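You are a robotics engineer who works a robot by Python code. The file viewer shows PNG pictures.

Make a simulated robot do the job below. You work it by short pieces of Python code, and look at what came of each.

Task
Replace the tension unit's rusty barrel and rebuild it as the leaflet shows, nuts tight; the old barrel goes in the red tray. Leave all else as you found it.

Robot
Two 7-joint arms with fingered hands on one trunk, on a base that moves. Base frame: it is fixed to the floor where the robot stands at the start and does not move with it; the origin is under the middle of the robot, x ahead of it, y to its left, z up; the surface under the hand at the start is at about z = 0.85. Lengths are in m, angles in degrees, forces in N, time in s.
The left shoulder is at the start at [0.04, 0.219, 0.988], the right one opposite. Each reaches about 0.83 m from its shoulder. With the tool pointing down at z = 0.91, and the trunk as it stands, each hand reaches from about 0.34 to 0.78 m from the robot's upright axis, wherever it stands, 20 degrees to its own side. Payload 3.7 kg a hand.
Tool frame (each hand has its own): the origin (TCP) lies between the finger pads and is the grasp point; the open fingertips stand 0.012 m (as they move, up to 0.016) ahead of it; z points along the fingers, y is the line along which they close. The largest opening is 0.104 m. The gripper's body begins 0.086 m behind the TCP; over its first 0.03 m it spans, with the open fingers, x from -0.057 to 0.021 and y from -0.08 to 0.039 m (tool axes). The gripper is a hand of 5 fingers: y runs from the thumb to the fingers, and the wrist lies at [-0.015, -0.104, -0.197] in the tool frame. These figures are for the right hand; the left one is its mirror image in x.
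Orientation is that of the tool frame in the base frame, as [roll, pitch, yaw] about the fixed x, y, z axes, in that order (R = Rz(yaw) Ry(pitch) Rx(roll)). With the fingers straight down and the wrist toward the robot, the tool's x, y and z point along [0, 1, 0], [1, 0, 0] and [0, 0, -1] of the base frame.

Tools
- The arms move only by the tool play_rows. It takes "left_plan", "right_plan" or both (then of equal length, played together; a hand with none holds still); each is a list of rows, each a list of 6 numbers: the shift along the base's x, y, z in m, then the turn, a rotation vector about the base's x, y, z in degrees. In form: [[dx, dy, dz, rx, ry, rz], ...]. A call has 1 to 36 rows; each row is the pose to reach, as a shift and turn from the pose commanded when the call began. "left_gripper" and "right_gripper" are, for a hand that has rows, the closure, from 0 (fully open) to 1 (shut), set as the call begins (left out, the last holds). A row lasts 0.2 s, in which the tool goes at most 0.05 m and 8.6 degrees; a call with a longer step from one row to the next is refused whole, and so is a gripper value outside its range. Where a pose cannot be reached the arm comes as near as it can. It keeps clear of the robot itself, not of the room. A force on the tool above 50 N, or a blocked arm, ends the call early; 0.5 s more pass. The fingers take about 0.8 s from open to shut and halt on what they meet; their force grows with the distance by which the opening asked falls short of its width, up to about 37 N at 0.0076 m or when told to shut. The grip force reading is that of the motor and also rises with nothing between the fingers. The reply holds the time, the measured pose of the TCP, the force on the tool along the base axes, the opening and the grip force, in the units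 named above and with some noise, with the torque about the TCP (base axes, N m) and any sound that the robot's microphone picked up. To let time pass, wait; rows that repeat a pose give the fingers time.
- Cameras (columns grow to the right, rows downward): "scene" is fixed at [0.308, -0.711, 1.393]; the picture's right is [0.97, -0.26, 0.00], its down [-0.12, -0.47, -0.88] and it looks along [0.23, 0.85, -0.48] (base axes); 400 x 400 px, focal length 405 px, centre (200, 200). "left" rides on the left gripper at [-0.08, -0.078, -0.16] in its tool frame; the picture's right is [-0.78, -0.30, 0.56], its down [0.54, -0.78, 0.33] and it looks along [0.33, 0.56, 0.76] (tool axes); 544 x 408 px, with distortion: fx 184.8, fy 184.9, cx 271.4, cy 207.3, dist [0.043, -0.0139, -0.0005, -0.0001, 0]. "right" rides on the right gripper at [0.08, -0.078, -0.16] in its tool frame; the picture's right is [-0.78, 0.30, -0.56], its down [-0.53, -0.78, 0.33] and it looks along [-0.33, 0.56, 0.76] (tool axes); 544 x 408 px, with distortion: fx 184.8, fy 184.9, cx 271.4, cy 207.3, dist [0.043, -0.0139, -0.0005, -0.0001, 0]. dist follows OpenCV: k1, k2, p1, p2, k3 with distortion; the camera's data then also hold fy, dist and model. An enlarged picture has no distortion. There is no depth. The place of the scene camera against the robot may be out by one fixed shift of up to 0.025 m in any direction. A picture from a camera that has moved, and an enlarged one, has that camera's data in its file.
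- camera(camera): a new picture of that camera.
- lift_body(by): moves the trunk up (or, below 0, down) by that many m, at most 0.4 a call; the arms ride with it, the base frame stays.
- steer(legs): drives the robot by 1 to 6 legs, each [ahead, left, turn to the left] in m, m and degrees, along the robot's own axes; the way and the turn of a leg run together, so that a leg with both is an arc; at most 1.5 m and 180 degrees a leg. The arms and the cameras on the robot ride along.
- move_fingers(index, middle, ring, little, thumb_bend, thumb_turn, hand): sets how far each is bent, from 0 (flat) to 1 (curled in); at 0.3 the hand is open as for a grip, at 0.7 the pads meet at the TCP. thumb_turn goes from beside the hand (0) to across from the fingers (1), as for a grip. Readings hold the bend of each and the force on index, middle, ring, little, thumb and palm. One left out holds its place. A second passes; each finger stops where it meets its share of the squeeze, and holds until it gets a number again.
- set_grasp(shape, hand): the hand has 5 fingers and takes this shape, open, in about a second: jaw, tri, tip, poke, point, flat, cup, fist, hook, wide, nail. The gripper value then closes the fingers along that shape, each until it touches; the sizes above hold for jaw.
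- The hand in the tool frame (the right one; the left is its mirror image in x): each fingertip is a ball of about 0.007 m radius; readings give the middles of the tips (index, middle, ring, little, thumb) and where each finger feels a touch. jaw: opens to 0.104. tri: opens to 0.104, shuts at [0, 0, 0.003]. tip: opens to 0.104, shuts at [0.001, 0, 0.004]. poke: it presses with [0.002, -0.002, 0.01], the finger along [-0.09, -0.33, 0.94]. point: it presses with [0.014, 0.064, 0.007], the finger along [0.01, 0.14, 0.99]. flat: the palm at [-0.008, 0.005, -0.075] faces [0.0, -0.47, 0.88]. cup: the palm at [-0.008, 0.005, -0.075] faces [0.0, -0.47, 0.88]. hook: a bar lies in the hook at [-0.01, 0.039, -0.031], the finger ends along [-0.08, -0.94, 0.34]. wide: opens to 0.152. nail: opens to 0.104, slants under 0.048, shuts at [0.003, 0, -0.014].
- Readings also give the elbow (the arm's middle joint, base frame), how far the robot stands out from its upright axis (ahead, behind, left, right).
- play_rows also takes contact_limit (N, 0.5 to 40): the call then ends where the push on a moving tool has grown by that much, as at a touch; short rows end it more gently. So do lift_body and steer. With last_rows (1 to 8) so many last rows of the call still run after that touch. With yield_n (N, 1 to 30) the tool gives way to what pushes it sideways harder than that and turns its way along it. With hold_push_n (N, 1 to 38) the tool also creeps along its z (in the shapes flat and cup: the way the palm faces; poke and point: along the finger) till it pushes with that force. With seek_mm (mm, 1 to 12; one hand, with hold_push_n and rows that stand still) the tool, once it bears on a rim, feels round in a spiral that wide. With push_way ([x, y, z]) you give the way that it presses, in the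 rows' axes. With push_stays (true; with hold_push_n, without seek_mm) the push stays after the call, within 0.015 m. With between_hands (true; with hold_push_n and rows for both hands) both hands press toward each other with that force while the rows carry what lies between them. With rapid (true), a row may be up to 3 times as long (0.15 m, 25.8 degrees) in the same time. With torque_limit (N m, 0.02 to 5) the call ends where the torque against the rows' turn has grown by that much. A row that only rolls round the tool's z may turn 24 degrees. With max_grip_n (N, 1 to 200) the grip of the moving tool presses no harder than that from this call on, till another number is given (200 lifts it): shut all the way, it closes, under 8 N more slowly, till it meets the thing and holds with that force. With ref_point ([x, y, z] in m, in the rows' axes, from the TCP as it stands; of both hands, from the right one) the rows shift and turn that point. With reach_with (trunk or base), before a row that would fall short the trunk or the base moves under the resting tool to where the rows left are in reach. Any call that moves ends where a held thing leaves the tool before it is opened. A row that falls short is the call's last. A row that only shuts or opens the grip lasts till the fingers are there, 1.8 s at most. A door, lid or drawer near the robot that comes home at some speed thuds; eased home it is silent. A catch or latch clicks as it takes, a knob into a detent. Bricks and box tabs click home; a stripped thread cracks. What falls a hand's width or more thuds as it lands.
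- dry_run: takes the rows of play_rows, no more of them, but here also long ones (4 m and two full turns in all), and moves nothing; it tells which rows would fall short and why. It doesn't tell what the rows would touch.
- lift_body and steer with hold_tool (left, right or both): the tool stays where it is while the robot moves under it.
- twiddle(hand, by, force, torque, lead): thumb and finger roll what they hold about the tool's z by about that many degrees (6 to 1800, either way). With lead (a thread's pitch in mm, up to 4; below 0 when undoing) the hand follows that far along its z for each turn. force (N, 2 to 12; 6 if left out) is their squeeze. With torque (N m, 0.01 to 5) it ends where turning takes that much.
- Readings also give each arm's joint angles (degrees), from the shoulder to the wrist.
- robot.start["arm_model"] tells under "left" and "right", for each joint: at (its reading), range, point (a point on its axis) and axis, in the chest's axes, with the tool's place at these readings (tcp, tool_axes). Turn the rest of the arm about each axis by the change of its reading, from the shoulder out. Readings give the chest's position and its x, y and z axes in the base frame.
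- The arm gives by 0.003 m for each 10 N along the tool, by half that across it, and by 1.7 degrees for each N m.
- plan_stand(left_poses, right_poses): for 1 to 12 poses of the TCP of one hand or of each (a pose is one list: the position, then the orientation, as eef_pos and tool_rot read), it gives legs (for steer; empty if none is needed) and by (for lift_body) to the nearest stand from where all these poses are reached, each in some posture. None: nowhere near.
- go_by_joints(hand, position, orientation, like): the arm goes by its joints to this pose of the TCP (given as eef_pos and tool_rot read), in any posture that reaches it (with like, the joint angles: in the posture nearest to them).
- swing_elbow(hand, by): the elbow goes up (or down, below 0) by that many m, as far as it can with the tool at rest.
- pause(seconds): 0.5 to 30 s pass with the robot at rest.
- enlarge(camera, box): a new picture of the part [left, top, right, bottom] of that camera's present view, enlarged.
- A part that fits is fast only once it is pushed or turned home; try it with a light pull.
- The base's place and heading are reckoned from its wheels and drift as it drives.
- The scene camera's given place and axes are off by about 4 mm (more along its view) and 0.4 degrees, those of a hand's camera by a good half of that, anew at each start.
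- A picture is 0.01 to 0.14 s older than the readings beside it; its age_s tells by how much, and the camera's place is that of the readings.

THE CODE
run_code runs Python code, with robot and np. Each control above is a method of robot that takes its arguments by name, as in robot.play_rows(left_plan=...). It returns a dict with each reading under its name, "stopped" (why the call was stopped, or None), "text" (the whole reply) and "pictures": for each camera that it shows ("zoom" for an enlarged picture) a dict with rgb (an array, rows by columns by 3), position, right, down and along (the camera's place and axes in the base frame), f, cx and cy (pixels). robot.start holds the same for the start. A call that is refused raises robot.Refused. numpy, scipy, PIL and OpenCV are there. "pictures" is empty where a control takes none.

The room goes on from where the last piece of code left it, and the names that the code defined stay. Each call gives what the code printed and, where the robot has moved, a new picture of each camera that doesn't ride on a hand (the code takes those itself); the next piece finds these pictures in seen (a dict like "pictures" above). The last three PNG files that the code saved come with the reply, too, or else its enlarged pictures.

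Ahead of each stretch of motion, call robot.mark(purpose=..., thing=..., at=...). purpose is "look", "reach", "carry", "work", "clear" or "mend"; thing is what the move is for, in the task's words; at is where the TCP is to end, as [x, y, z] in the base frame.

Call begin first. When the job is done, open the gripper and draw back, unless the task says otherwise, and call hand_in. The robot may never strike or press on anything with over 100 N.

Request:
begin()

```text
The code runs in /workdir/runs/start0.
time: 0.0
left_eef_pos: [0.5708, 0.1991, 1.1248]
left_tool_rot: [-180.0, 0.0, 90.1]
left_force: [0.6, 0.7, 0.1]
left_wrist_torque: [0.02, 0.02, -0.02]
left_opening: 0.1037
left_finger_force: 0.1
left_shape: jaw
left_bend: [0.3, 0.3, 0.3, 0.3, 0.3, 0.97]
left_finger forces: [0.0, 0.1, 0.1, 0.1, 0.0, 0.0]
left_fingertips: [[-0.0059, 0.0586, 0.0035], [0.0115, 0.0587, 0.0049], [0.0282, 0.0598, -0.0009], [0.043, 0.0575, -0.0193], [-0.0001, -0.0582, 0.0023]]
left_joint angles: [109.7, 23.7, -50.7, 63.1, 59.8, -109.4, 28.6]
left_elbow: [0.3151, 0.3321, 1.1015]
right_eef_pos: [0.4357, -0.2254, 1.1269]
right_tool_rot: [-179.8, 0.0, 90.0]
right_force: [-0.7, -0.8, 0.8]
right_wrist_torque: [-0.02, 0.0, 0.01]
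right_opening: 0.104
right_finger_force: 0.0
right_shape: jaw
right_bend: [0.3, 0.3, 0.3, 0.3, 0.3, 0.97]
right_finger forces: [0.0, 0.0, 0.0, 0.0, 0.0, 0.0]
right_fingertips: [[0.0065, 0.0582, 0.0032], [-0.0106, 0.0595, 0.0038], [-0.0282, 0.0588, 0.0005], [-0.0432, 0.0567, -0.0188], [0.0005, -0.0587, 0.0028]]
right_joint angles: [117.7, 43.3, -58.6, 94.1, -95.6, 115.2, -132.3]
right_elbow: [0.2527, -0.4256, 1.1133]
trunk travel left (down, up): [-0.225, 0.246]
robot x, y, heading: [-0.0017, -0.0001, -0.1]
stands out: [0.647, 0.427, 0.411, 0.503]
chest position: [0.0015, -0.0007, 0.9873]
chest axes: [[1.0, 0.0, -0.0017], [0.0, 1.0, 0.0004], [0.0017, -0.0004, 1.0]]
at 0 s; pictures: scene
```

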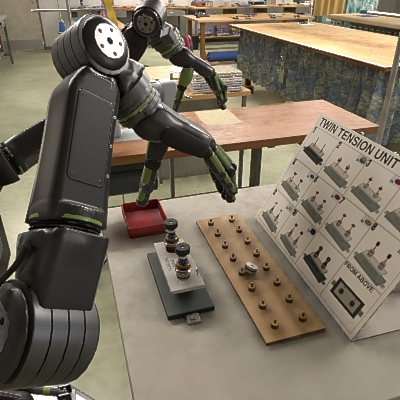

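```python
from PIL import Image
import json
print({k:(v if k!='pictures' else list(v)) for k,v in robot.start.items() if k not in('text',)})
def save(p,name,scale=1):
    im=Image.fromarray(np.asarray(p['rgb']).astype(np.uint8))
    if scale!=1: im=im.resize((int(im.width*scale),int(im.height*scale)),Image.LANCZOS)
    im.save(name)
r=robot.enlarge(camera='scene',box=[250,110,400,340]); p=r['pictures']['zoom']; print(p['rgb'].shape,{k:v for k,v in p.items() if k!='rgb'}); save(p,'a.png')
r=robot.enlarge(camera='scene',box=[130,200,230,330]); p=r['pictures']['zoom']; save(p,'b.png')
r=robot.enlarge(camera='scene',box=[190,205,330,345]); p=r['pictures']['zoom']; save(p,'c.png')
```

```text
{'stopped': None, 'time': 0.0, 'left_eef_pos': [0.5708, 0.1991, 1.1248], 'left_tool_rot': [-180.0, 0.0, 90.1], 'left_force': [0.6, 0.7, 0.1], 'left_wrist_torque': [0.02, 0.02, -0.02], 'left_opening': 0.1037, 'left_finger_force': 0.1, 'left_shape': 'jaw', 'left_bend': [0.3, 0.3, 0.3, 0.3, 0.3, 0.97], 'left_finger forces': [0.0, 0.1, 0.1, 0.1, 0.0, 0.0], 'left_fingertips': [[-0.0059, 0.0586, 0.0035], [0.0115, 0.0587, 0.0049], [0.0282, 0.0598, -0.0009], [0.043, 0.0575, -0.0193], [-0.0001, -0.0582, 0.0023]], 'left_joint angles': [109.7, 23.7, -50.7, 63.1, 59.8, -109.4, 28.6], 'left_elbow': [0.3151, 0.3321, 1.1015], 'right_eef_pos': [0.4357, -0.2254, 1.1269], 'right_tool_rot': [-179.8, 0.0, 90.0], 'right_force': [-0.7, -0.8, 0.8], 'right_wrist_torque': [-0.02, 0.0, 0.01], 'right_opening': 0.104, 'right_finger_force': 0.0, 'right_shape': 'jaw', 'right_bend': [0.3, 0.3, 0.3, 0.3, 0.3, 0.97], 'right_finger forces': [0.0, 0.0, 0.0, 0.0, 0.0, 0.0], 'right_fingertips': [[0.0065, 0.0582, 0.0032], [-0.0106, 0.0595, 0.0038], [-0.0282, 0.0588, 0.0005], [-0.0432, 0.0567, -0.0188], [0.0005, -0.0587, 0.0028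]], 'right_joint angles': [117.7, 43.3, -58.6, 94.1, -95.6, 115.2, -132.3], 'right_elbow': [0.2527, -0.4256, 1.1133], 'trunk travel left (down, up)': [-0.225, 0.246], 'robot x, y, heading': [-0.0017, -0.0001, -0.1], 'stands out': [0.647, 0.427, 0.411, 0.503], 'chest position': [0.0015, -0.0007, 0.9873], 'chest axes': [[1.0, 0.0, -0.0017], [0.0, 1.0, 0.0004], [0.0017, -0.0004, 1.0]], 'pictures': ['scene', 'right', 'left'], 'arm_model': {'left': {'at': [109.71, 23.71, -50.74, 63.08, 59.78, -109.44, 28.58], 'range': [[-66.0, 170.0], [-23.0, 147.0], [-147.0, 147.0], [2.0, 144.0], [-164.0, 164.0], [-115.0, 115.0], [-172.0, 172.0]], 'point': [[0.0383, 0.151, 0.0006], [0.0383, 0.2195, 0.0006], [0.1203, 0.2578, 0.0301], [0.3131, 0.3329, 0.113], [0.3709, 0.3044, 0.1839], [0.4624, 0.2148, 0.3363], [0.4956, 0.2148, 0.2925]], 'axis': [[0.0, -1.0, 0.0004], [-0.3389, 0.0003, 0.9408], [-0.8614, -0.4023, -0.3101], [0.5018, -0.5797, -0.642], [-0.46, 0.4497, -0.7656], [-0.3804, -0.879, -0.2877], [-0.6034, 0.0002, 0.7974]], 'slides': [False, False, False, False, False, False, False], 'tcp': [0.5673, 0.1998, 0.1393], 'tool_axes': [[-0.0012, 1.0, -0.0011], [1.0, 0.0012, 0.002], [0.002, -0.0011, -1.0]]}, 'right': {'at': [117.71, 43.26, -58.64, 94.14, -95.57, 115.23, -132.26], 'range': [[-66.0, 170.0], [-23.0, 147.0], [-147.0, 147.0], [2.0, 144.0], [-164.0, 164.0], [-115.0, 115.0], [-172.0, 172.0]], 'point': [[0.0383, -0.1503, 0.0007], [0.0383, -0.2188, 0.0007], [0.0996, -0.284, 0.0331], [0.2481, -0.4237, 0.1232], [0.2827, -0.3737, 0.1973], [0.328, -0.2403, 0.338], [0.3612, -0.2403, 0.2942]], 'axis': [[0.0, -1.0, 0.0004], [0.4666, -0.0003, -0.8845], [0.6441, -0.6852, 0.34], [-0.7139, -0.3788, 0.589], [0.2276, 0.6699, 0.7067], [-0.5899, 0.6723, -0.4473], [0.6039, -0.0005, -0.7971]], 'slides': [False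, False, False, False, False, False, False], 'tcp': [0.4329, -0.2254, 0.141], 'tool_axes': [[0.0001, 1.0, -0.0006], [1.0, -0.0001, 0.0026], [0.0026, -0.0006, -1.0]]}}}
(400, 400, 3) {'position': array([ 0.308, -0.711,  1.393]), 'right': array([ 0.9662, -0.2579,  0.    ]), 'down': array([-0.1243, -0.4657, -0.8762]), 'along': array([ 0.226 ,  0.8465, -0.482 ]), 'f': 704.7, 'cx': 52.2, 'cy': 156.5, 'age_s': 0.019}
at 0 s; pictures: a.png, b.png, c.png
```

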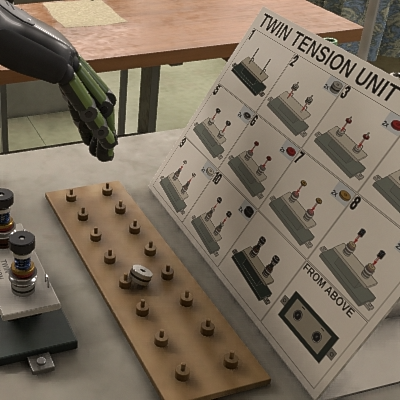

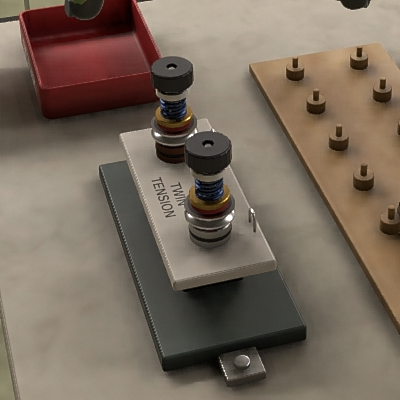

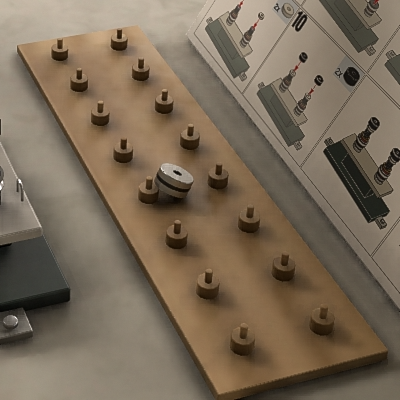

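```python
r=robot.camera(camera='left'); pl=r['pictures']['left']; save(pl,'a.png',2)
r=robot.camera(camera='right'); pr=r['pictures']['right']; save(pr,'b.png',2)
r=robot.enlarge(camera='scene',box=[150,210,205,290]); p=r['pictures']['zoom']; save(p,'c.png',2.5)
print({k:v for k,v in pl.items() if k!='rgb'});print({k:v for k,v in pr.items() if k!='rgb'})
```

```text
{'position': array([0.4929, 0.1181, 1.2838]), 'right': array([-0.2942, -0.777 , -0.5565]), 'down': array([-0.7784,  0.5327, -0.3324]), 'along': array([ 0.5547,  0.3354, -0.7615]), 'f': 184.8, 'cx': 271.4, 'cy': 207.3, 'fy': 184.9, 'dist': array([ 0.043 , -0.0139, -0.0005, -0.0001,  0.    ]), 'model': 'radial', 'age_s': 0.043}
{'position': array([ 0.3593, -0.1462,  1.2861]), 'right': array([ 0.2966, -0.7756,  0.5571]), 'down': array([-0.7771, -0.5352, -0.3313]), 'along': array([ 0.555 , -0.3347, -0.7615]), 'f': 184.8, 'cx': 271.4, 'cy': 207.3, 'fy': 184.9, 'dist': array([ 0.043 , -0.0139, -0.0005, -0.0001,  0.    ]), 'model': 'radial', 'age_s': 0.026}
at 0 s; pictures: a.png, b.png, c.png
```

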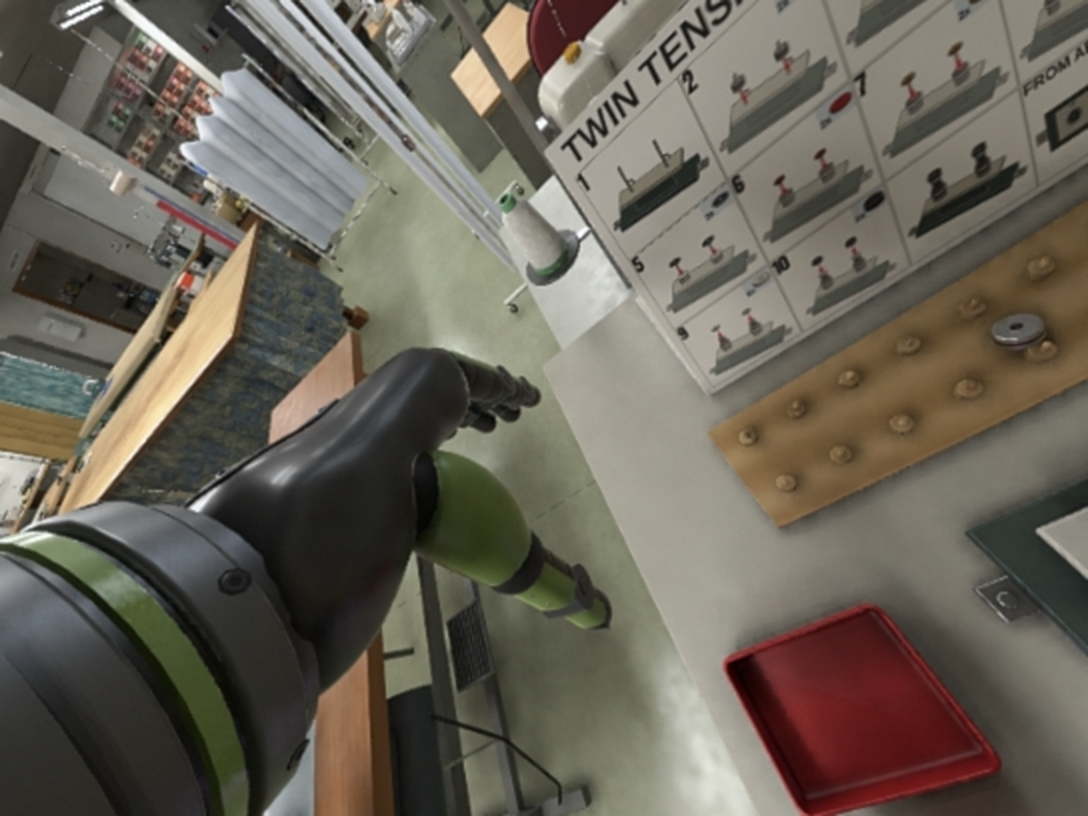

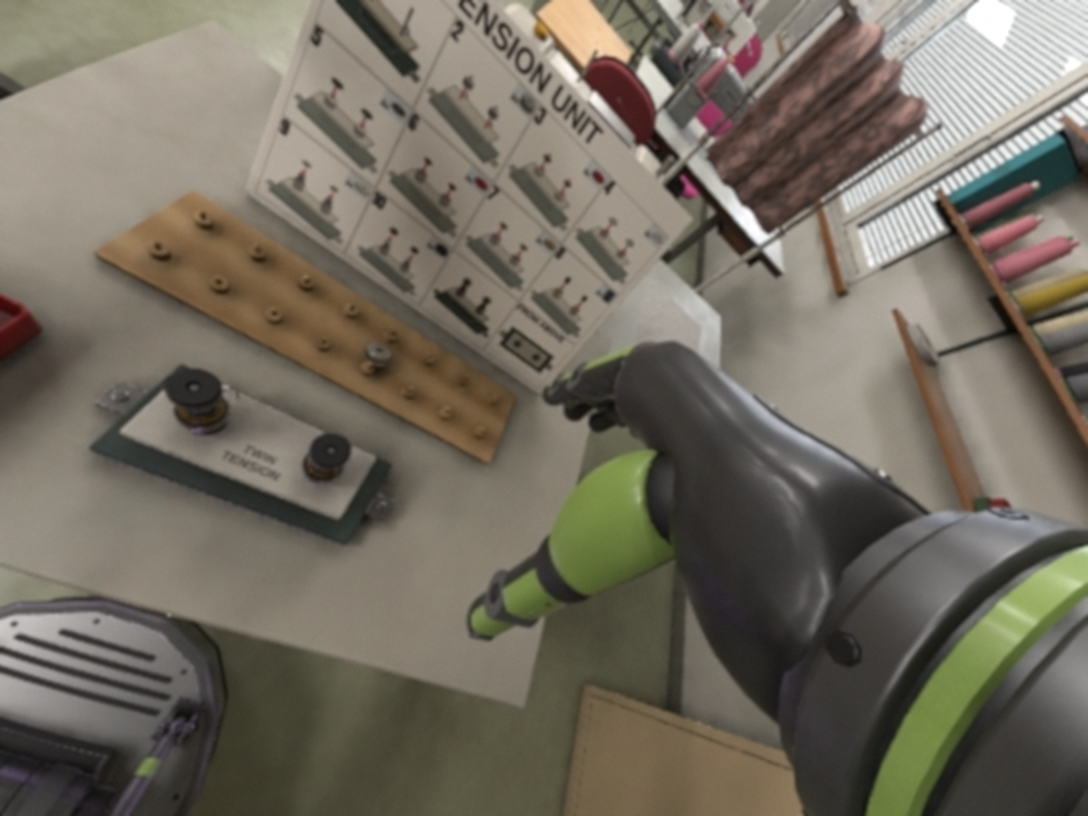

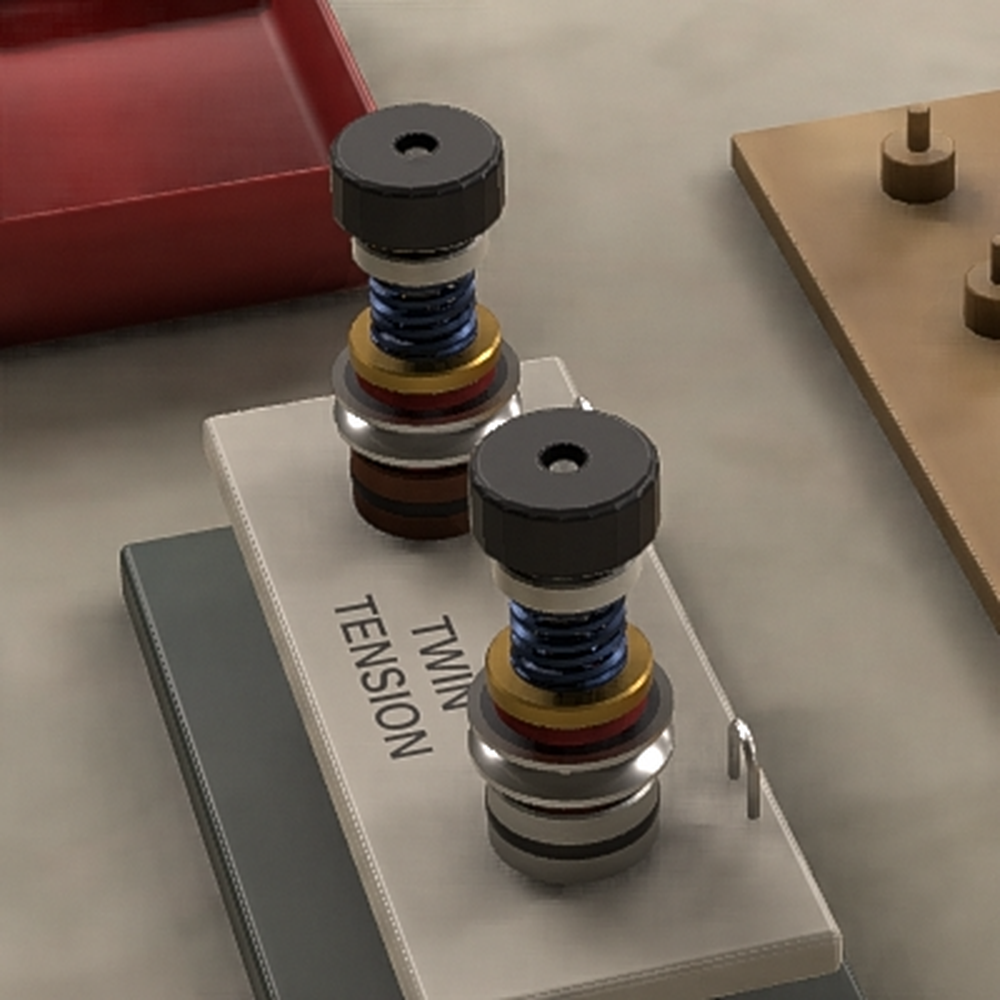

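```python
def zoom(cam,box,name=None,scale=1):
    p=robot.enlarge(camera=cam,box=[float(b) for b in box])['pictures']['zoom']
    if name: save(p,name,scale)
    return p
def sheet(ps,name,ncol=2,size=600):
    ims=[Image.fromarray(np.asarray(p['rgb'] if isinstance(p,dict) else p).astype(np.uint8)) for p in ps]
    ims=[i.resize((size,int(size*i.height/i.width)),Image.LANCZOS) for i in ims]
    h=max(i.height for i in ims); n=len(ims); nr=(n+ncol-1)//ncol
    S=Image.new('RGB',(size*ncol,h*nr))
    for k,i in enumerate(ims): S.paste(i,((k%ncol)*size,(k//ncol)*h))
    S.save(name)
sheet([zoom('scene',b) for b in ([295,125,360,190],[335,145,400,210],[270,160,335,225],[310,180,375,245])],'a.png')
sheet([zoom('scene',b) for b in ([255,195,320,260],[290,220,355,285],[335,215,400,280],[320,260,385,325])],'b.png')
sheet([zoom('scene',b) for b in ([230,250,270,290],[152,215,192,255],[165,240,205,280],[110,190,175,255])],'c.png')
```

```text
at 0 s; pictures: a.png, b.png, c.png
```

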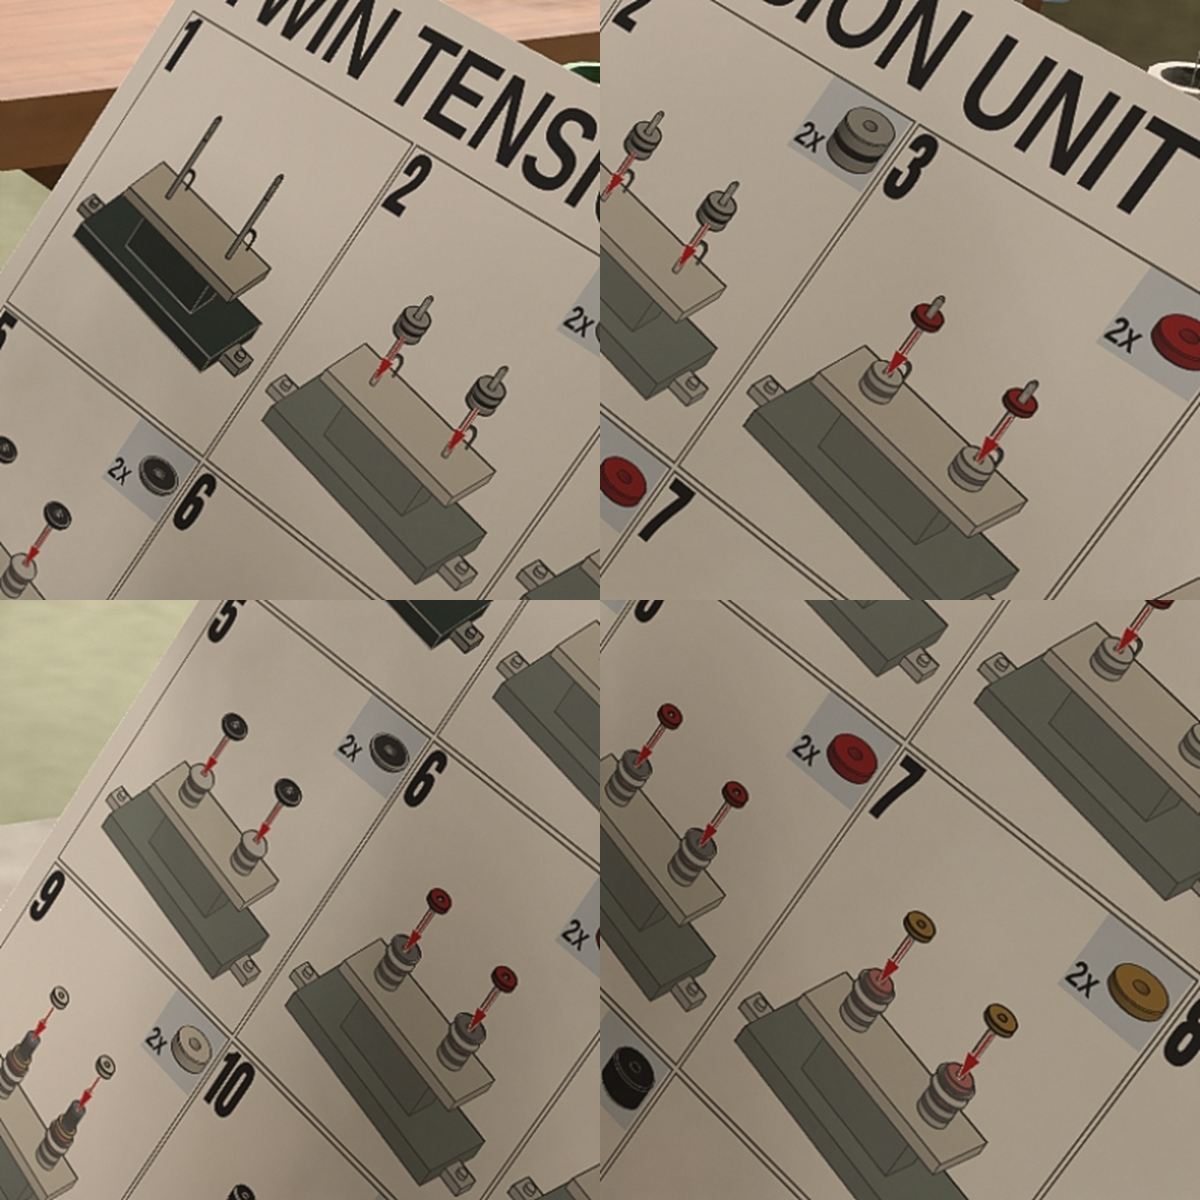

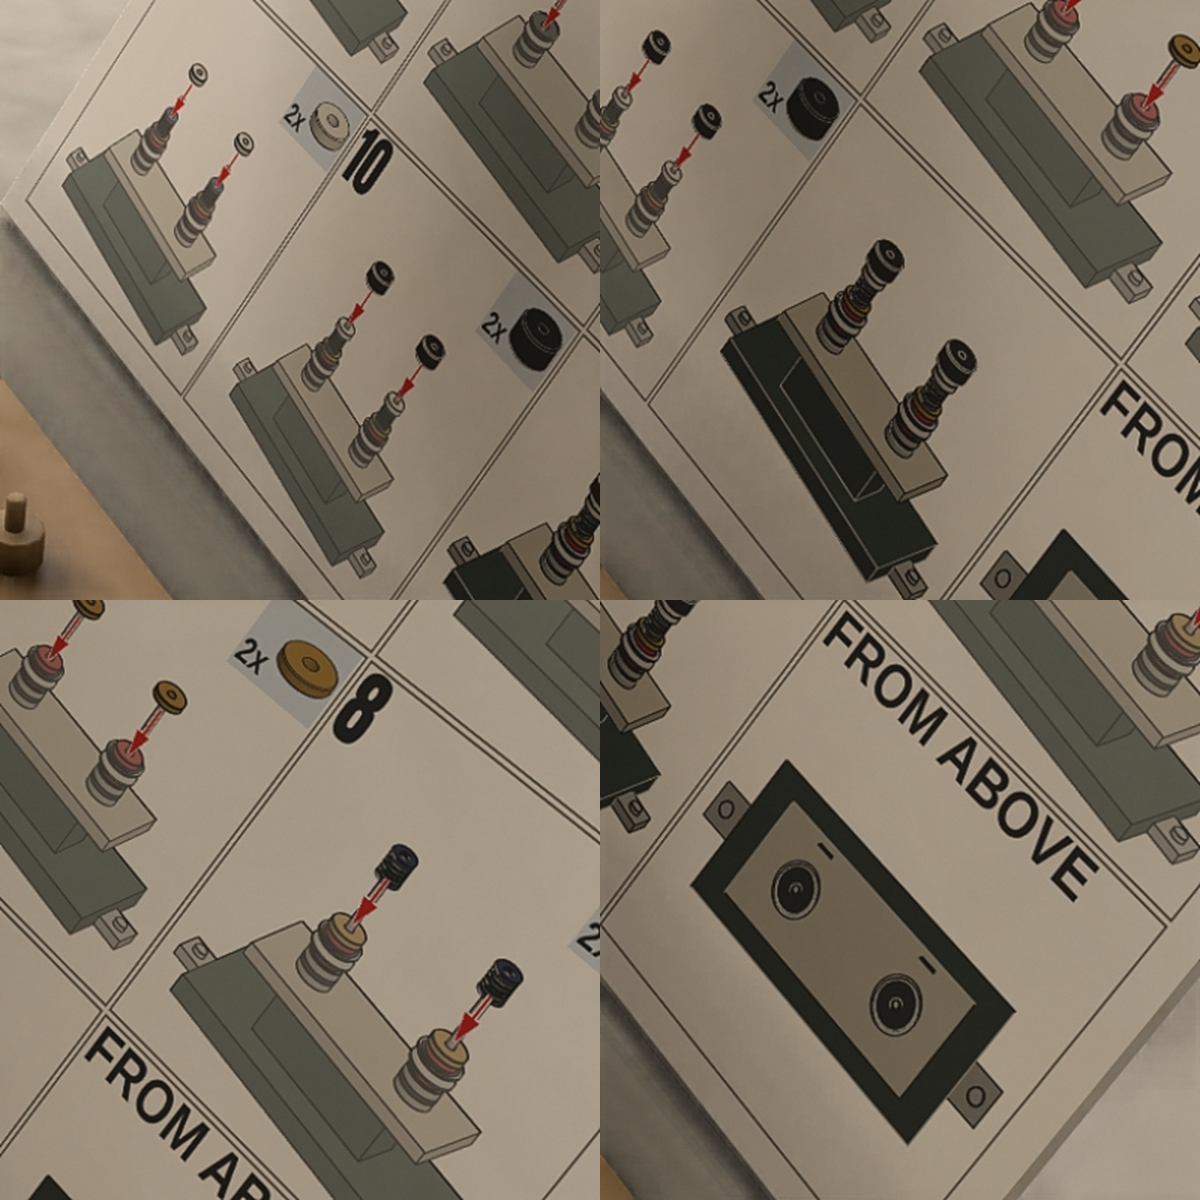

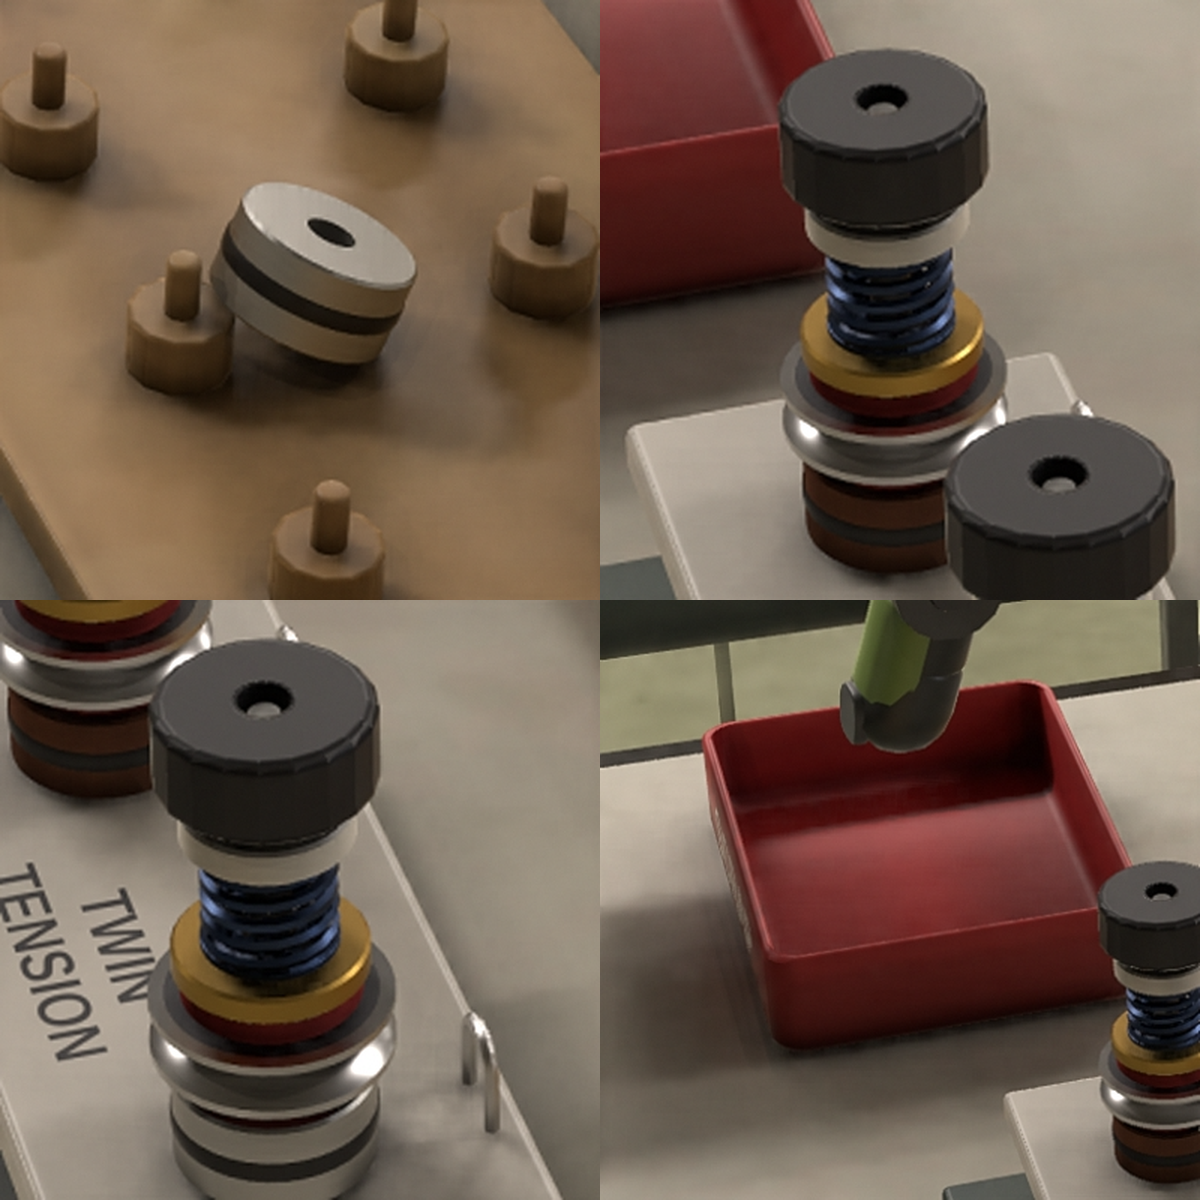

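```python
sheet([zoom('right',b) for b in ([270,80,350,160],[225,55,305,135],[140,20,220,100],[250,120,320,190])],'a.png')
sheet([zoom('right',b) for b in ([165,155,215,205],[70,170,130,230],[140,200,190,250],[40,140,220,290])],'b.png')
sheet([zoom('left',b) for b in ([480,140,540,200],[310,80,390,160],[370,30,450,110],[350,280,510,408])],'c.png')
```

```text
at 0 s; pictures: a.png, b.png, c.png
```

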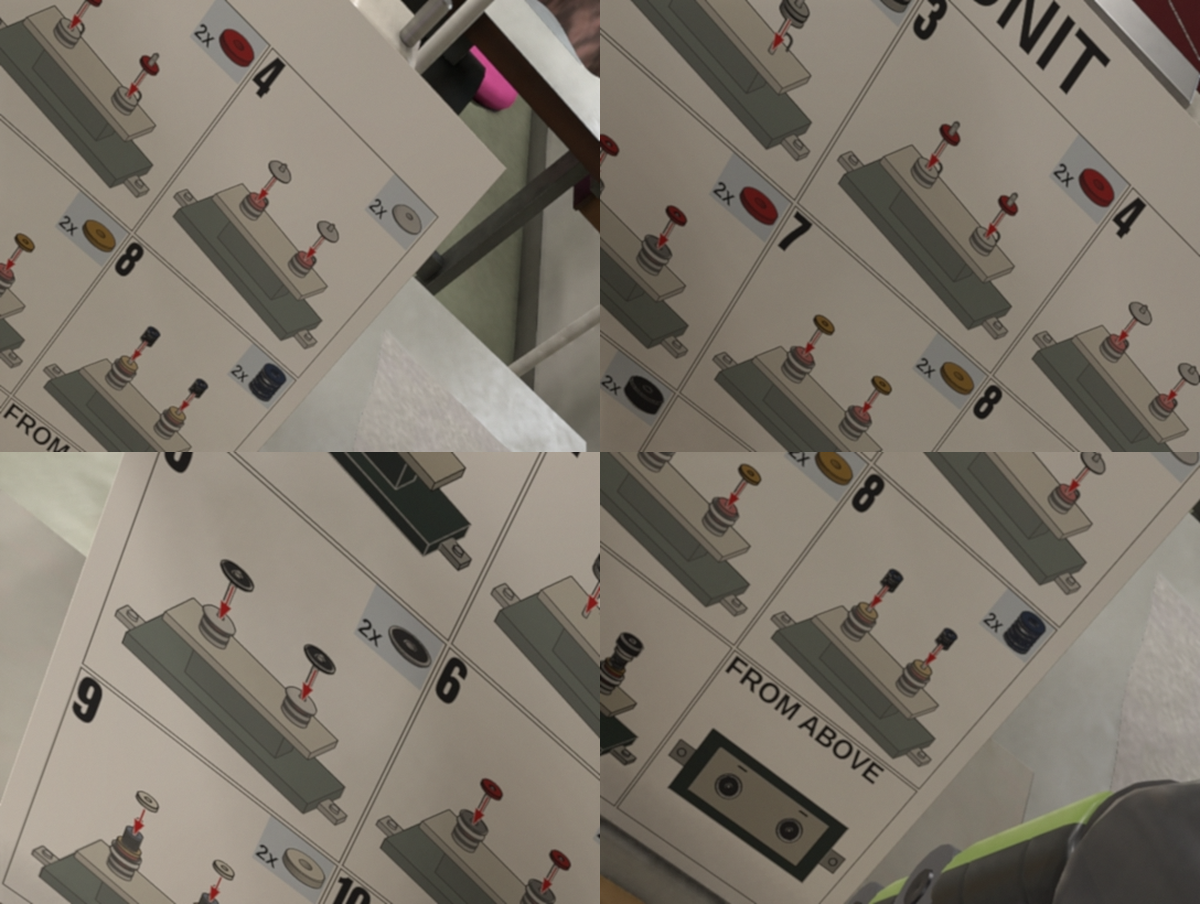

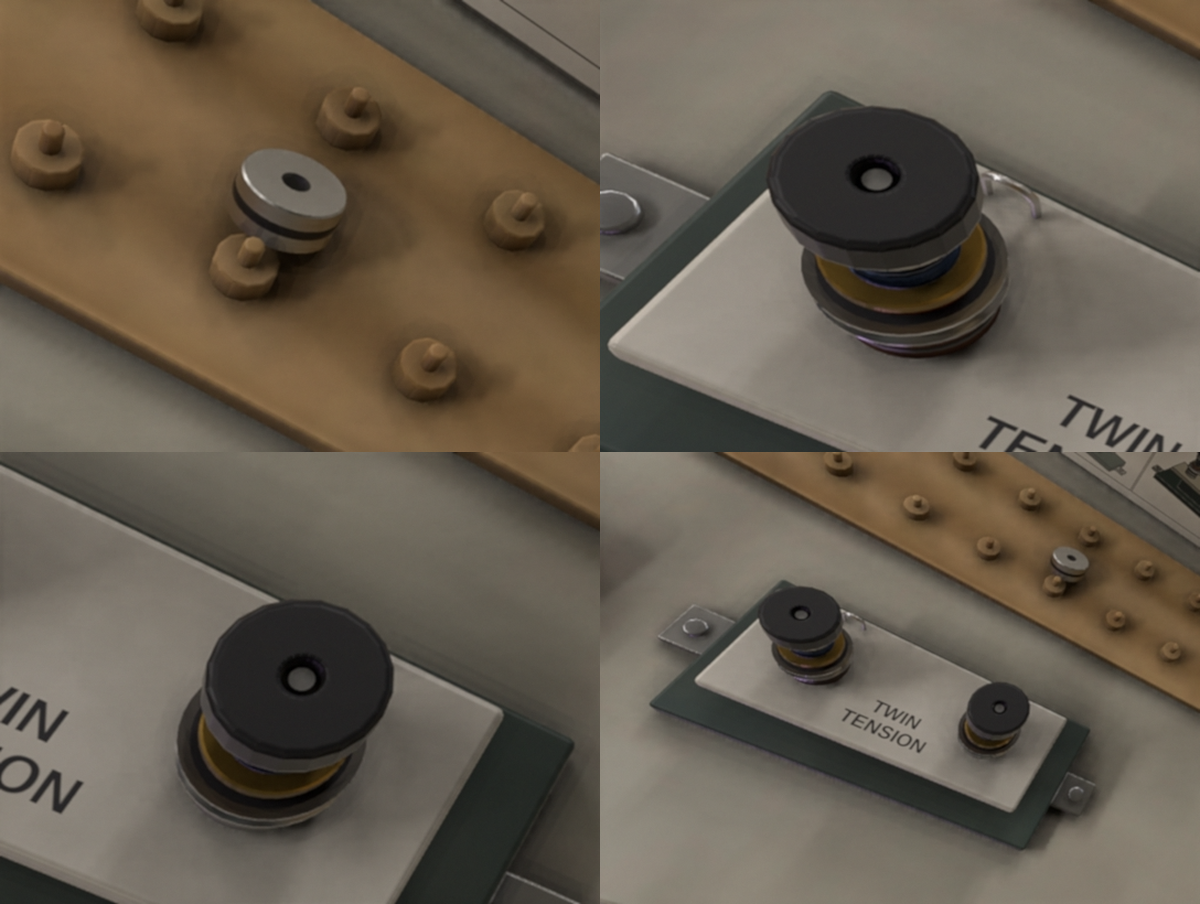

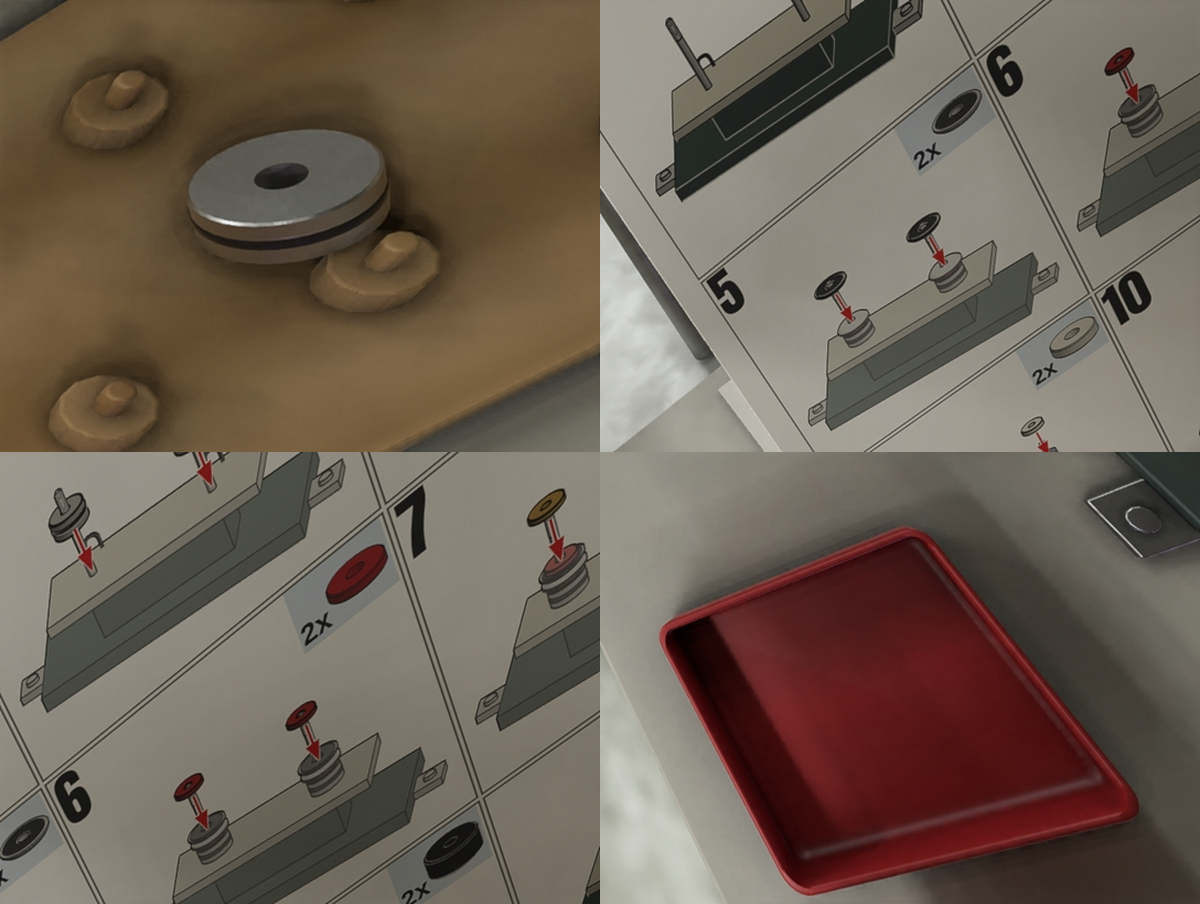

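```python
import cv2
def ray(p,u,v):
    if 'dist' in p and p.get('dist') is not None and np.any(p['dist']):
        K=np.array([[p['f'],0,p['cx']],[0,p.get('fy',p['f']),p['cy']],[0,0,1]])
        x,y=cv2.undistortPoints(np.array([[[u,v]]],float),K,np.array(p['dist'],float))[0,0]
    else: x,y=(u-p['cx'])/p['f'],(v-p['cy'])/p.get('fy',p['f'])
    d=np.array(p['along'])+x*np.array(p['right'])+y*np.array(p['down'])
    return np.array(p['position'],float),d/np.linalg.norm(d)
def proj(p,X):
    X=np.atleast_2d(X)-np.array(p['position']); z=X@p['along']; x=X@p['right']/z; y=X@p['down']/z
    if 'dist' in p and p.get('dist') is not None and np.any(p['dist']):
        k1,k2,p1,p2,k3=p['dist']; r2=x*x+y*y; s=1+k1*r2+k2*r2**2+k3*r2**3
        x,y=x*s+2*p1*x*y+p2*(r2+2*x*x),y*s+p1*(r2+2*y*y)+2*p2*x*y
    return np.squeeze(np.c_[p['cx']+p['f']*x,p['cy']+p.get('fy',p['f'])*y])
def tri(rays):
    A=np.zeros((3,3));b=np.zeros(3)
    for o,d in rays:
        M=np.eye(3)-np.outer(d,d);A+=M;b+=M@o
    X=np.linalg.solve(A,b)
    return X,[np.linalg.norm((np.eye(3)-np.outer(d,d))@(X-o)) for o,d in rays]
def onz(p,u,v,z):
    o,d=ray(p,u,v); return o+d*(z-o[2])/d[2]
np.set_printoptions(precision=4,suppress=True,linewidth=160)
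ps=robot.camera(camera='scene')['pictures']['scene']
# rough
for nm,s,r_,l in [('nutL',(171,222),(96.5,192.5),None),('nutR',(183,247),(165.5,225.5),None),('newbarrel',(251,265),(189,175),(508,163)),('peg_farL_near',(211,218),(79,124),(392.5,240)),('peg_farL_far',(231,215),(102,108),(374.5,217.5))]:
    R=[ray(ps,*s),ray(pr,*r_)]+([ray(pl,*l)] if l else [])
    print(nm,tri(R), tri(R[1:]) if l else '')
zs1=zoom('scene',[190,205,270,285]); zs2=zoom('scene',[235,265,315,345])
sheet([zs1,zs2],'a.png',2,800)
zr1=zoom('right',[60,90,160,165]); zr2=zoom('right',[150,140,260,225]); print(zr1['rgb'].shape,zr2['rgb'].shape)
sheet([zr1,zr2],'b.png',2,816)
zl1=zoom('left',[360,170,470,255]); zl2=zoom('left',[440,115,544,205]);print(zl1['rgb'].shape,zl2['rgb'].shape)
sheet([zl1,zl2],'c.png',2,816)
```

```text
nutL (array([ 0.4361, -0.0412,  0.9728]), [np.float64(0.008645621569373242), np.float64(0.008645621569373318)]) 
nutR (array([ 0.4389, -0.1316,  0.9741]), [np.float64(0.0077727509665041035), np.float64(0.007772750966504117)]) 
newbarrel (array([ 0.5919, -0.101 ,  0.8816]), [np.float64(0.013415981814955756), np.float64(0.005121704462181612), np.float64(0.008964716909754528)]) (array([ 0.6012, -0.1034,  0.8768]), [np.float64(0.0013382828041015073), np.float64(0.001338282804101435)])
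peg_farL_near (array([0.5621, 0.0924, 0.8806]), [np.float64(0.011566546281126648), np.float64(0.0045722133150801455), np.float64(0.009112465055303796)]) (array([0.5714, 0.0935, 0.8698]), [np.float64(0.002214052676864786), np.float64(0.002214052676864875)])
peg_farL_far (array([0.6138, 0.0932, 0.8829]), [np.float64(0.012043630253156376), np.float64(0.005666667377429975), np.float64(0.00794109989481677)]) (array([0.6242, 0.0943, 0.8743]), [np.float64(0.0006288935094314783), np.float64(0.000628893509431479)])
(410, 544, 3) (410, 544, 3)
(410, 544, 3) (410, 544, 3)
at 0 s; pictures: a.png, b.png, c.png
```

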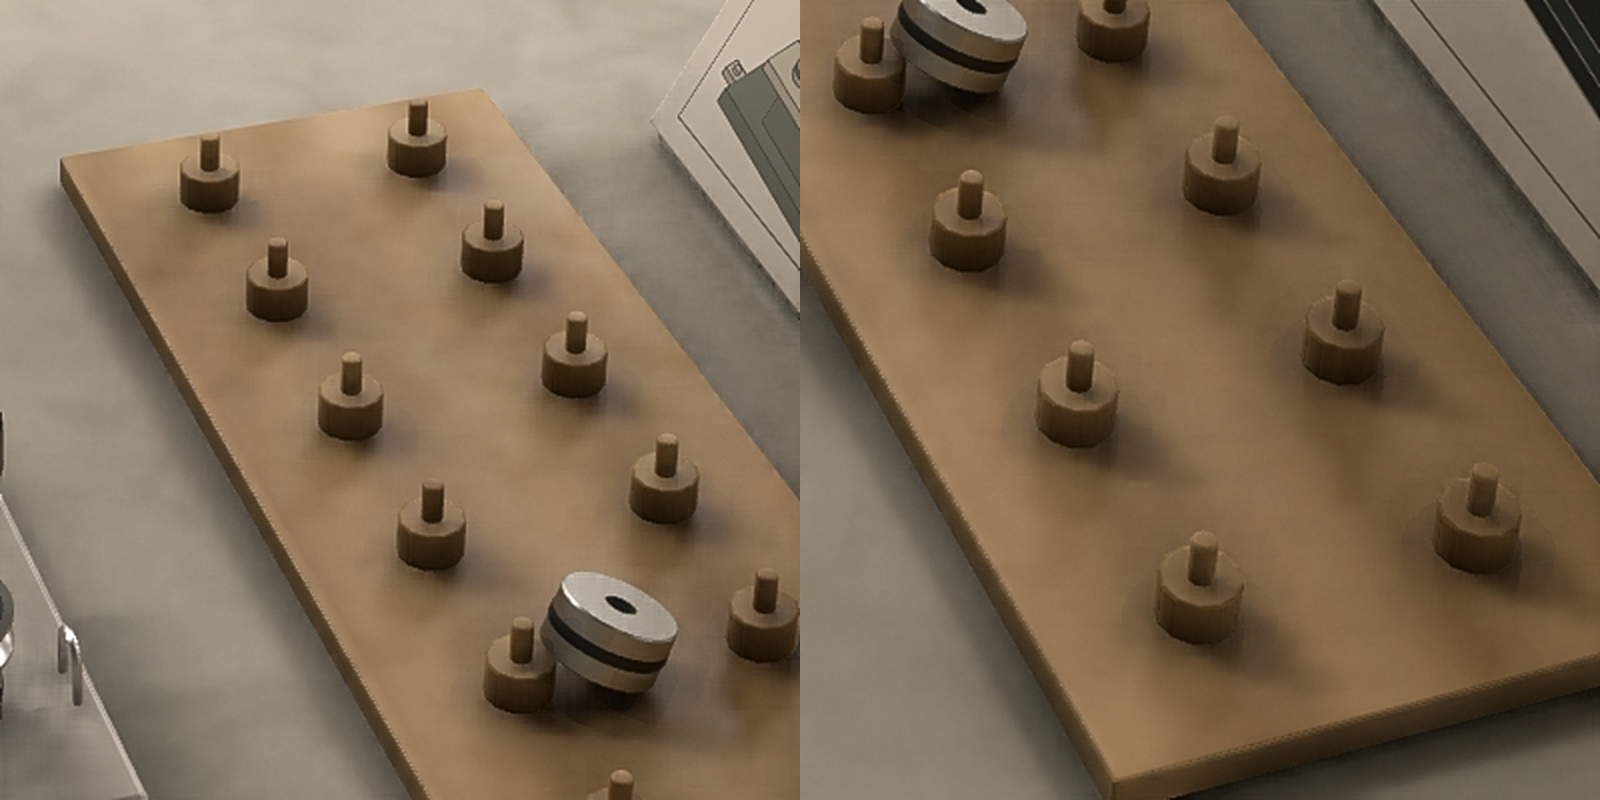

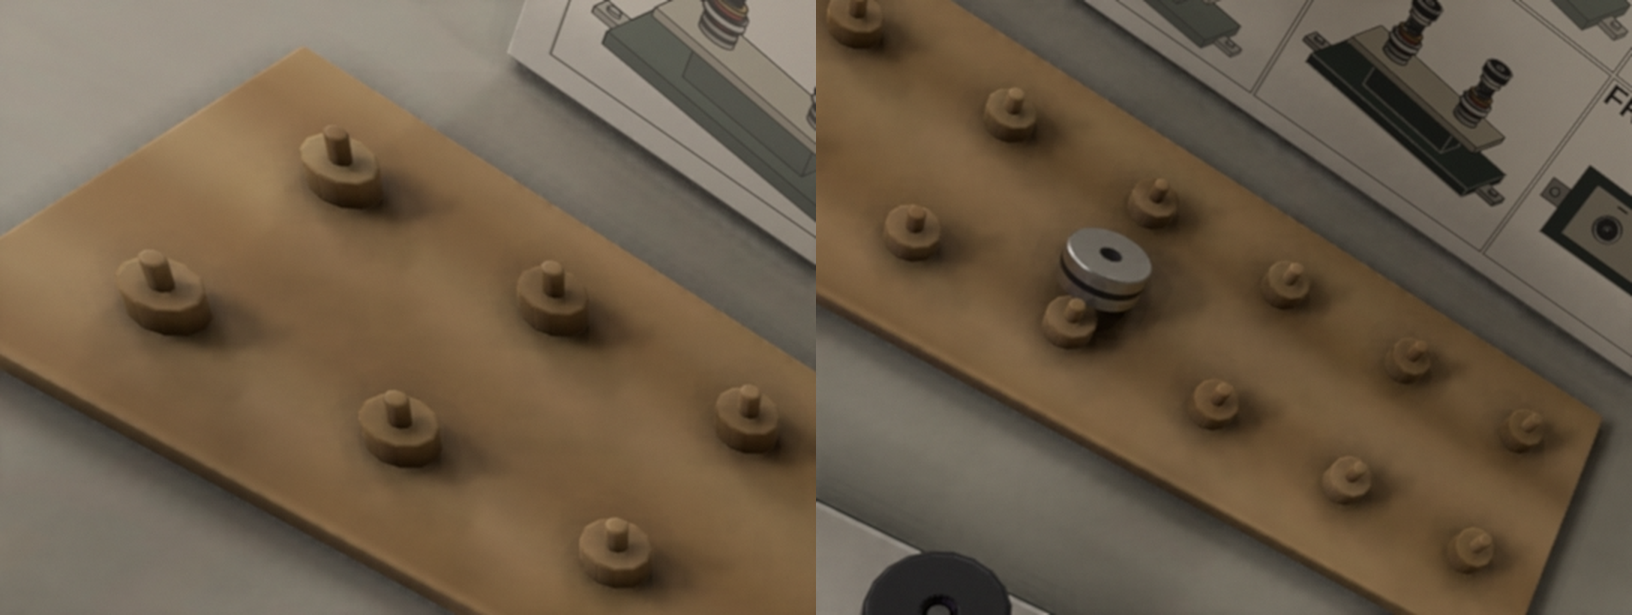

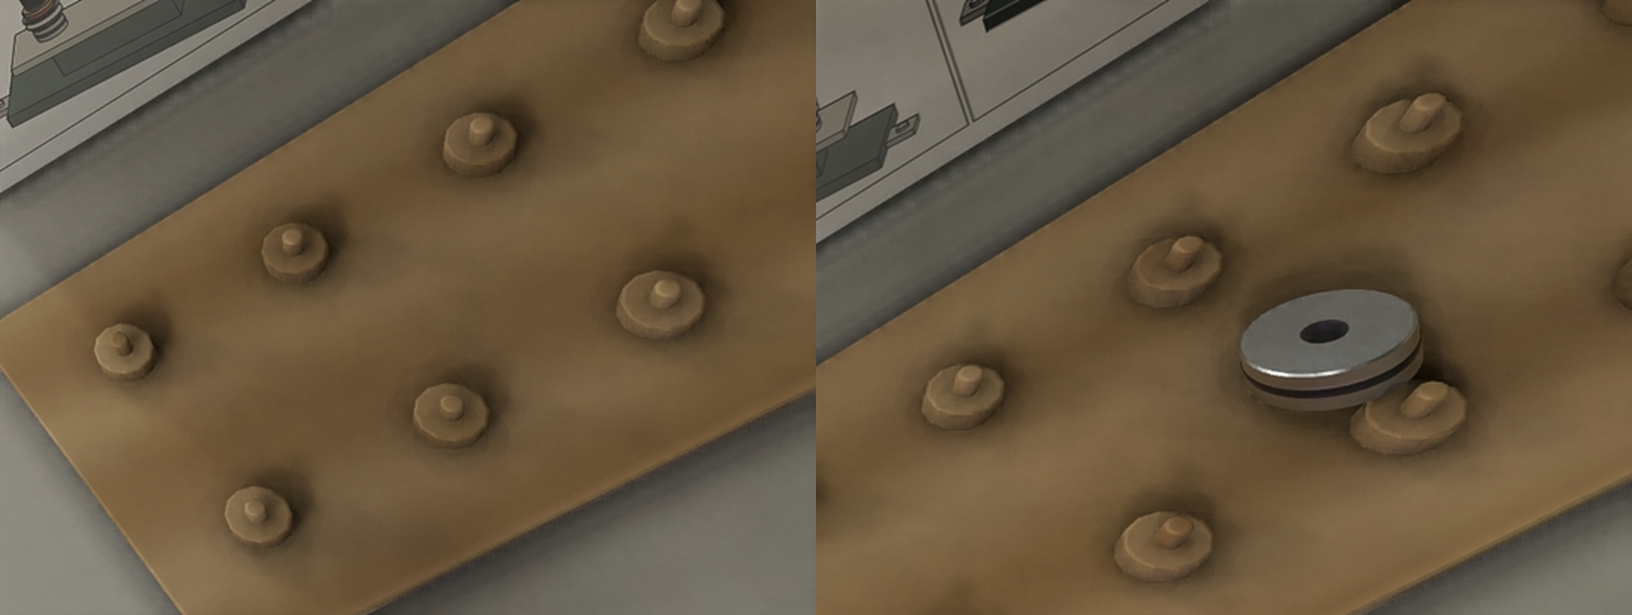

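```python
from scipy.optimize import least_squares
from scipy.spatial.transform import Rotation as Rot
def sc(U,V,s,off=0,offv=0): return ((U-off+0.5)/s-0.5,(V-offv+0.5)/s-0.5)
obs=[]
for nm,uv in dict(N0=(209,137),N1=(277,242),N2=(351,357),N3=(433,485),N4=(522,623),N5=(621,776),F0=(418,103),F1=(493,205),F2=(576,316),F3=(667,439),F4=(767,574)).items(): obs.append(('scene',zs1,nm,sc(*uv,2)))
for nm,uv in dict(N4=(872,22),N5=(970,176),N6=(1080,347),N7=(1203,538),F5=(1226,121),F6=(1348,287),F7=(1484,470)).items(): obs.append(('scene',zs2,nm,sc(*uv,2,800)))
for nm,uv in dict(N0=(151,257),F0=(335,132),N1=(396,398),F1=(552,268),N2=(616,526),F2=(749,392)).items(): obs.append(('right',zr1,nm,sc(*uv,1.5)))
for nm,uv in dict(F3=(1016,94),N3=(917,212),F4=(1162,185),N4=(1076,305),F5=(1294,269),N5=(1222,389),F6=(1417,346),N6=(1355,466),F7=(1532,417),N7=(1481,538)).items(): obs.append(('right',zr2,nm,sc(*uv,1.5,816)))
for nm,uv in dict(F0=(120,341),N0=(254,510),F1=(291,238),N1=(451,405),F2=(482,126),N2=(667,290)).items(): obs.append(('left',zl1,nm,sc(*uv,1.5)))
for nm,uv in dict(F3=(969,375),N3=(1178,527),F4=(1188,246),N4=(1434,392),F5=(1431,103)).items(): obs.append(('left',zl2,nm,sc(*uv,1.5,816)))
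def corr(p,c):
    q=dict(p); R=Rot.from_rotvec(c[3:6]).as_matrix()
    q['position']=np.array(p['position'])+c[:3]
    for k in('right','down','along'): q[k]=R@np.array(p[k])
    return q
def pegpos(g,nm):
    x0,y0,z,yaw,sy,sx=g; i=int(nm[1]); j=nm[0]=='F'
    a=np.array([np.cos(yaw),np.sin(yaw),0]); b=np.array([-np.sin(yaw),np.cos(yaw),0])
    return np.array([x0,y0,z])+a*sx*j-b*sy*i
def res(x):
    C=dict(scene=x[0:6],right=x[6:12],left=x[12:18]); g=x[18:24]; r=[]
    for cam,p,nm,uv in obs: r+=list((proj(corr(p,C[cam]),pegpos(g,nm))-uv)/0.8)
    r+=list(C['scene'][:3]/0.015)+list(C['scene'][3:]/np.radians(0.3))
    for k in('right','left'): r+=list(C[k][:3]/0.0015)+list(C[k][3:]/np.radians(0.25))
    return np.array(r)
s=least_squares(res,np.r_[np.zeros(18),0.57,0.093,0.875,0,0.05,0.05],x_scale='jac')
x=s.x;print(x[:6],x[6:12],x[12:18],x[18:],np.sqrt(np.mean(s.fun**2)))
print(np.sqrt(np.diag(np.linalg.inv(s.jac.T@s.jac))))
CC=dict(scene=x[0:6],right=x[6:12],left=x[12:18]); G=x[18:]
sheet([zoom('right',[250,160,340,230]),zoom('right',[215,270,305,340]),zoom('left',[210,160,300,230]),zoom('left',[240,260,330,330])],'a.png',2,700)
sheet([zoom('scene',[190,145,255,210]),zoom('scene',[125,155,190,220])],'b.png',2,700)
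```

```text
[ 0.0164 -0.0172  0.0048 -0.0001 -0.001   0.0006] [ 0.0003  0.0003 -0.0007 -0.0045 -0.0001 -0.0017] [-0.0004 -0.0002  0.0006  0.0034 -0.0006 -0.0004] [0.5718 0.0944 0.873  0.0428 0.0503 0.0554] 0.4837468976349589
[0.0032 0.0062 0.003  0.0021 0.003  0.0028 0.0013 0.0014 0.0012 0.002  0.003  0.0027 0.0013 0.0014 0.0012 0.0028 0.0034 0.0028 0.0021 0.0017 0.004  0.0027
 0.0004 0.0005]
at 0 s; pictures: a.png, b.png
```

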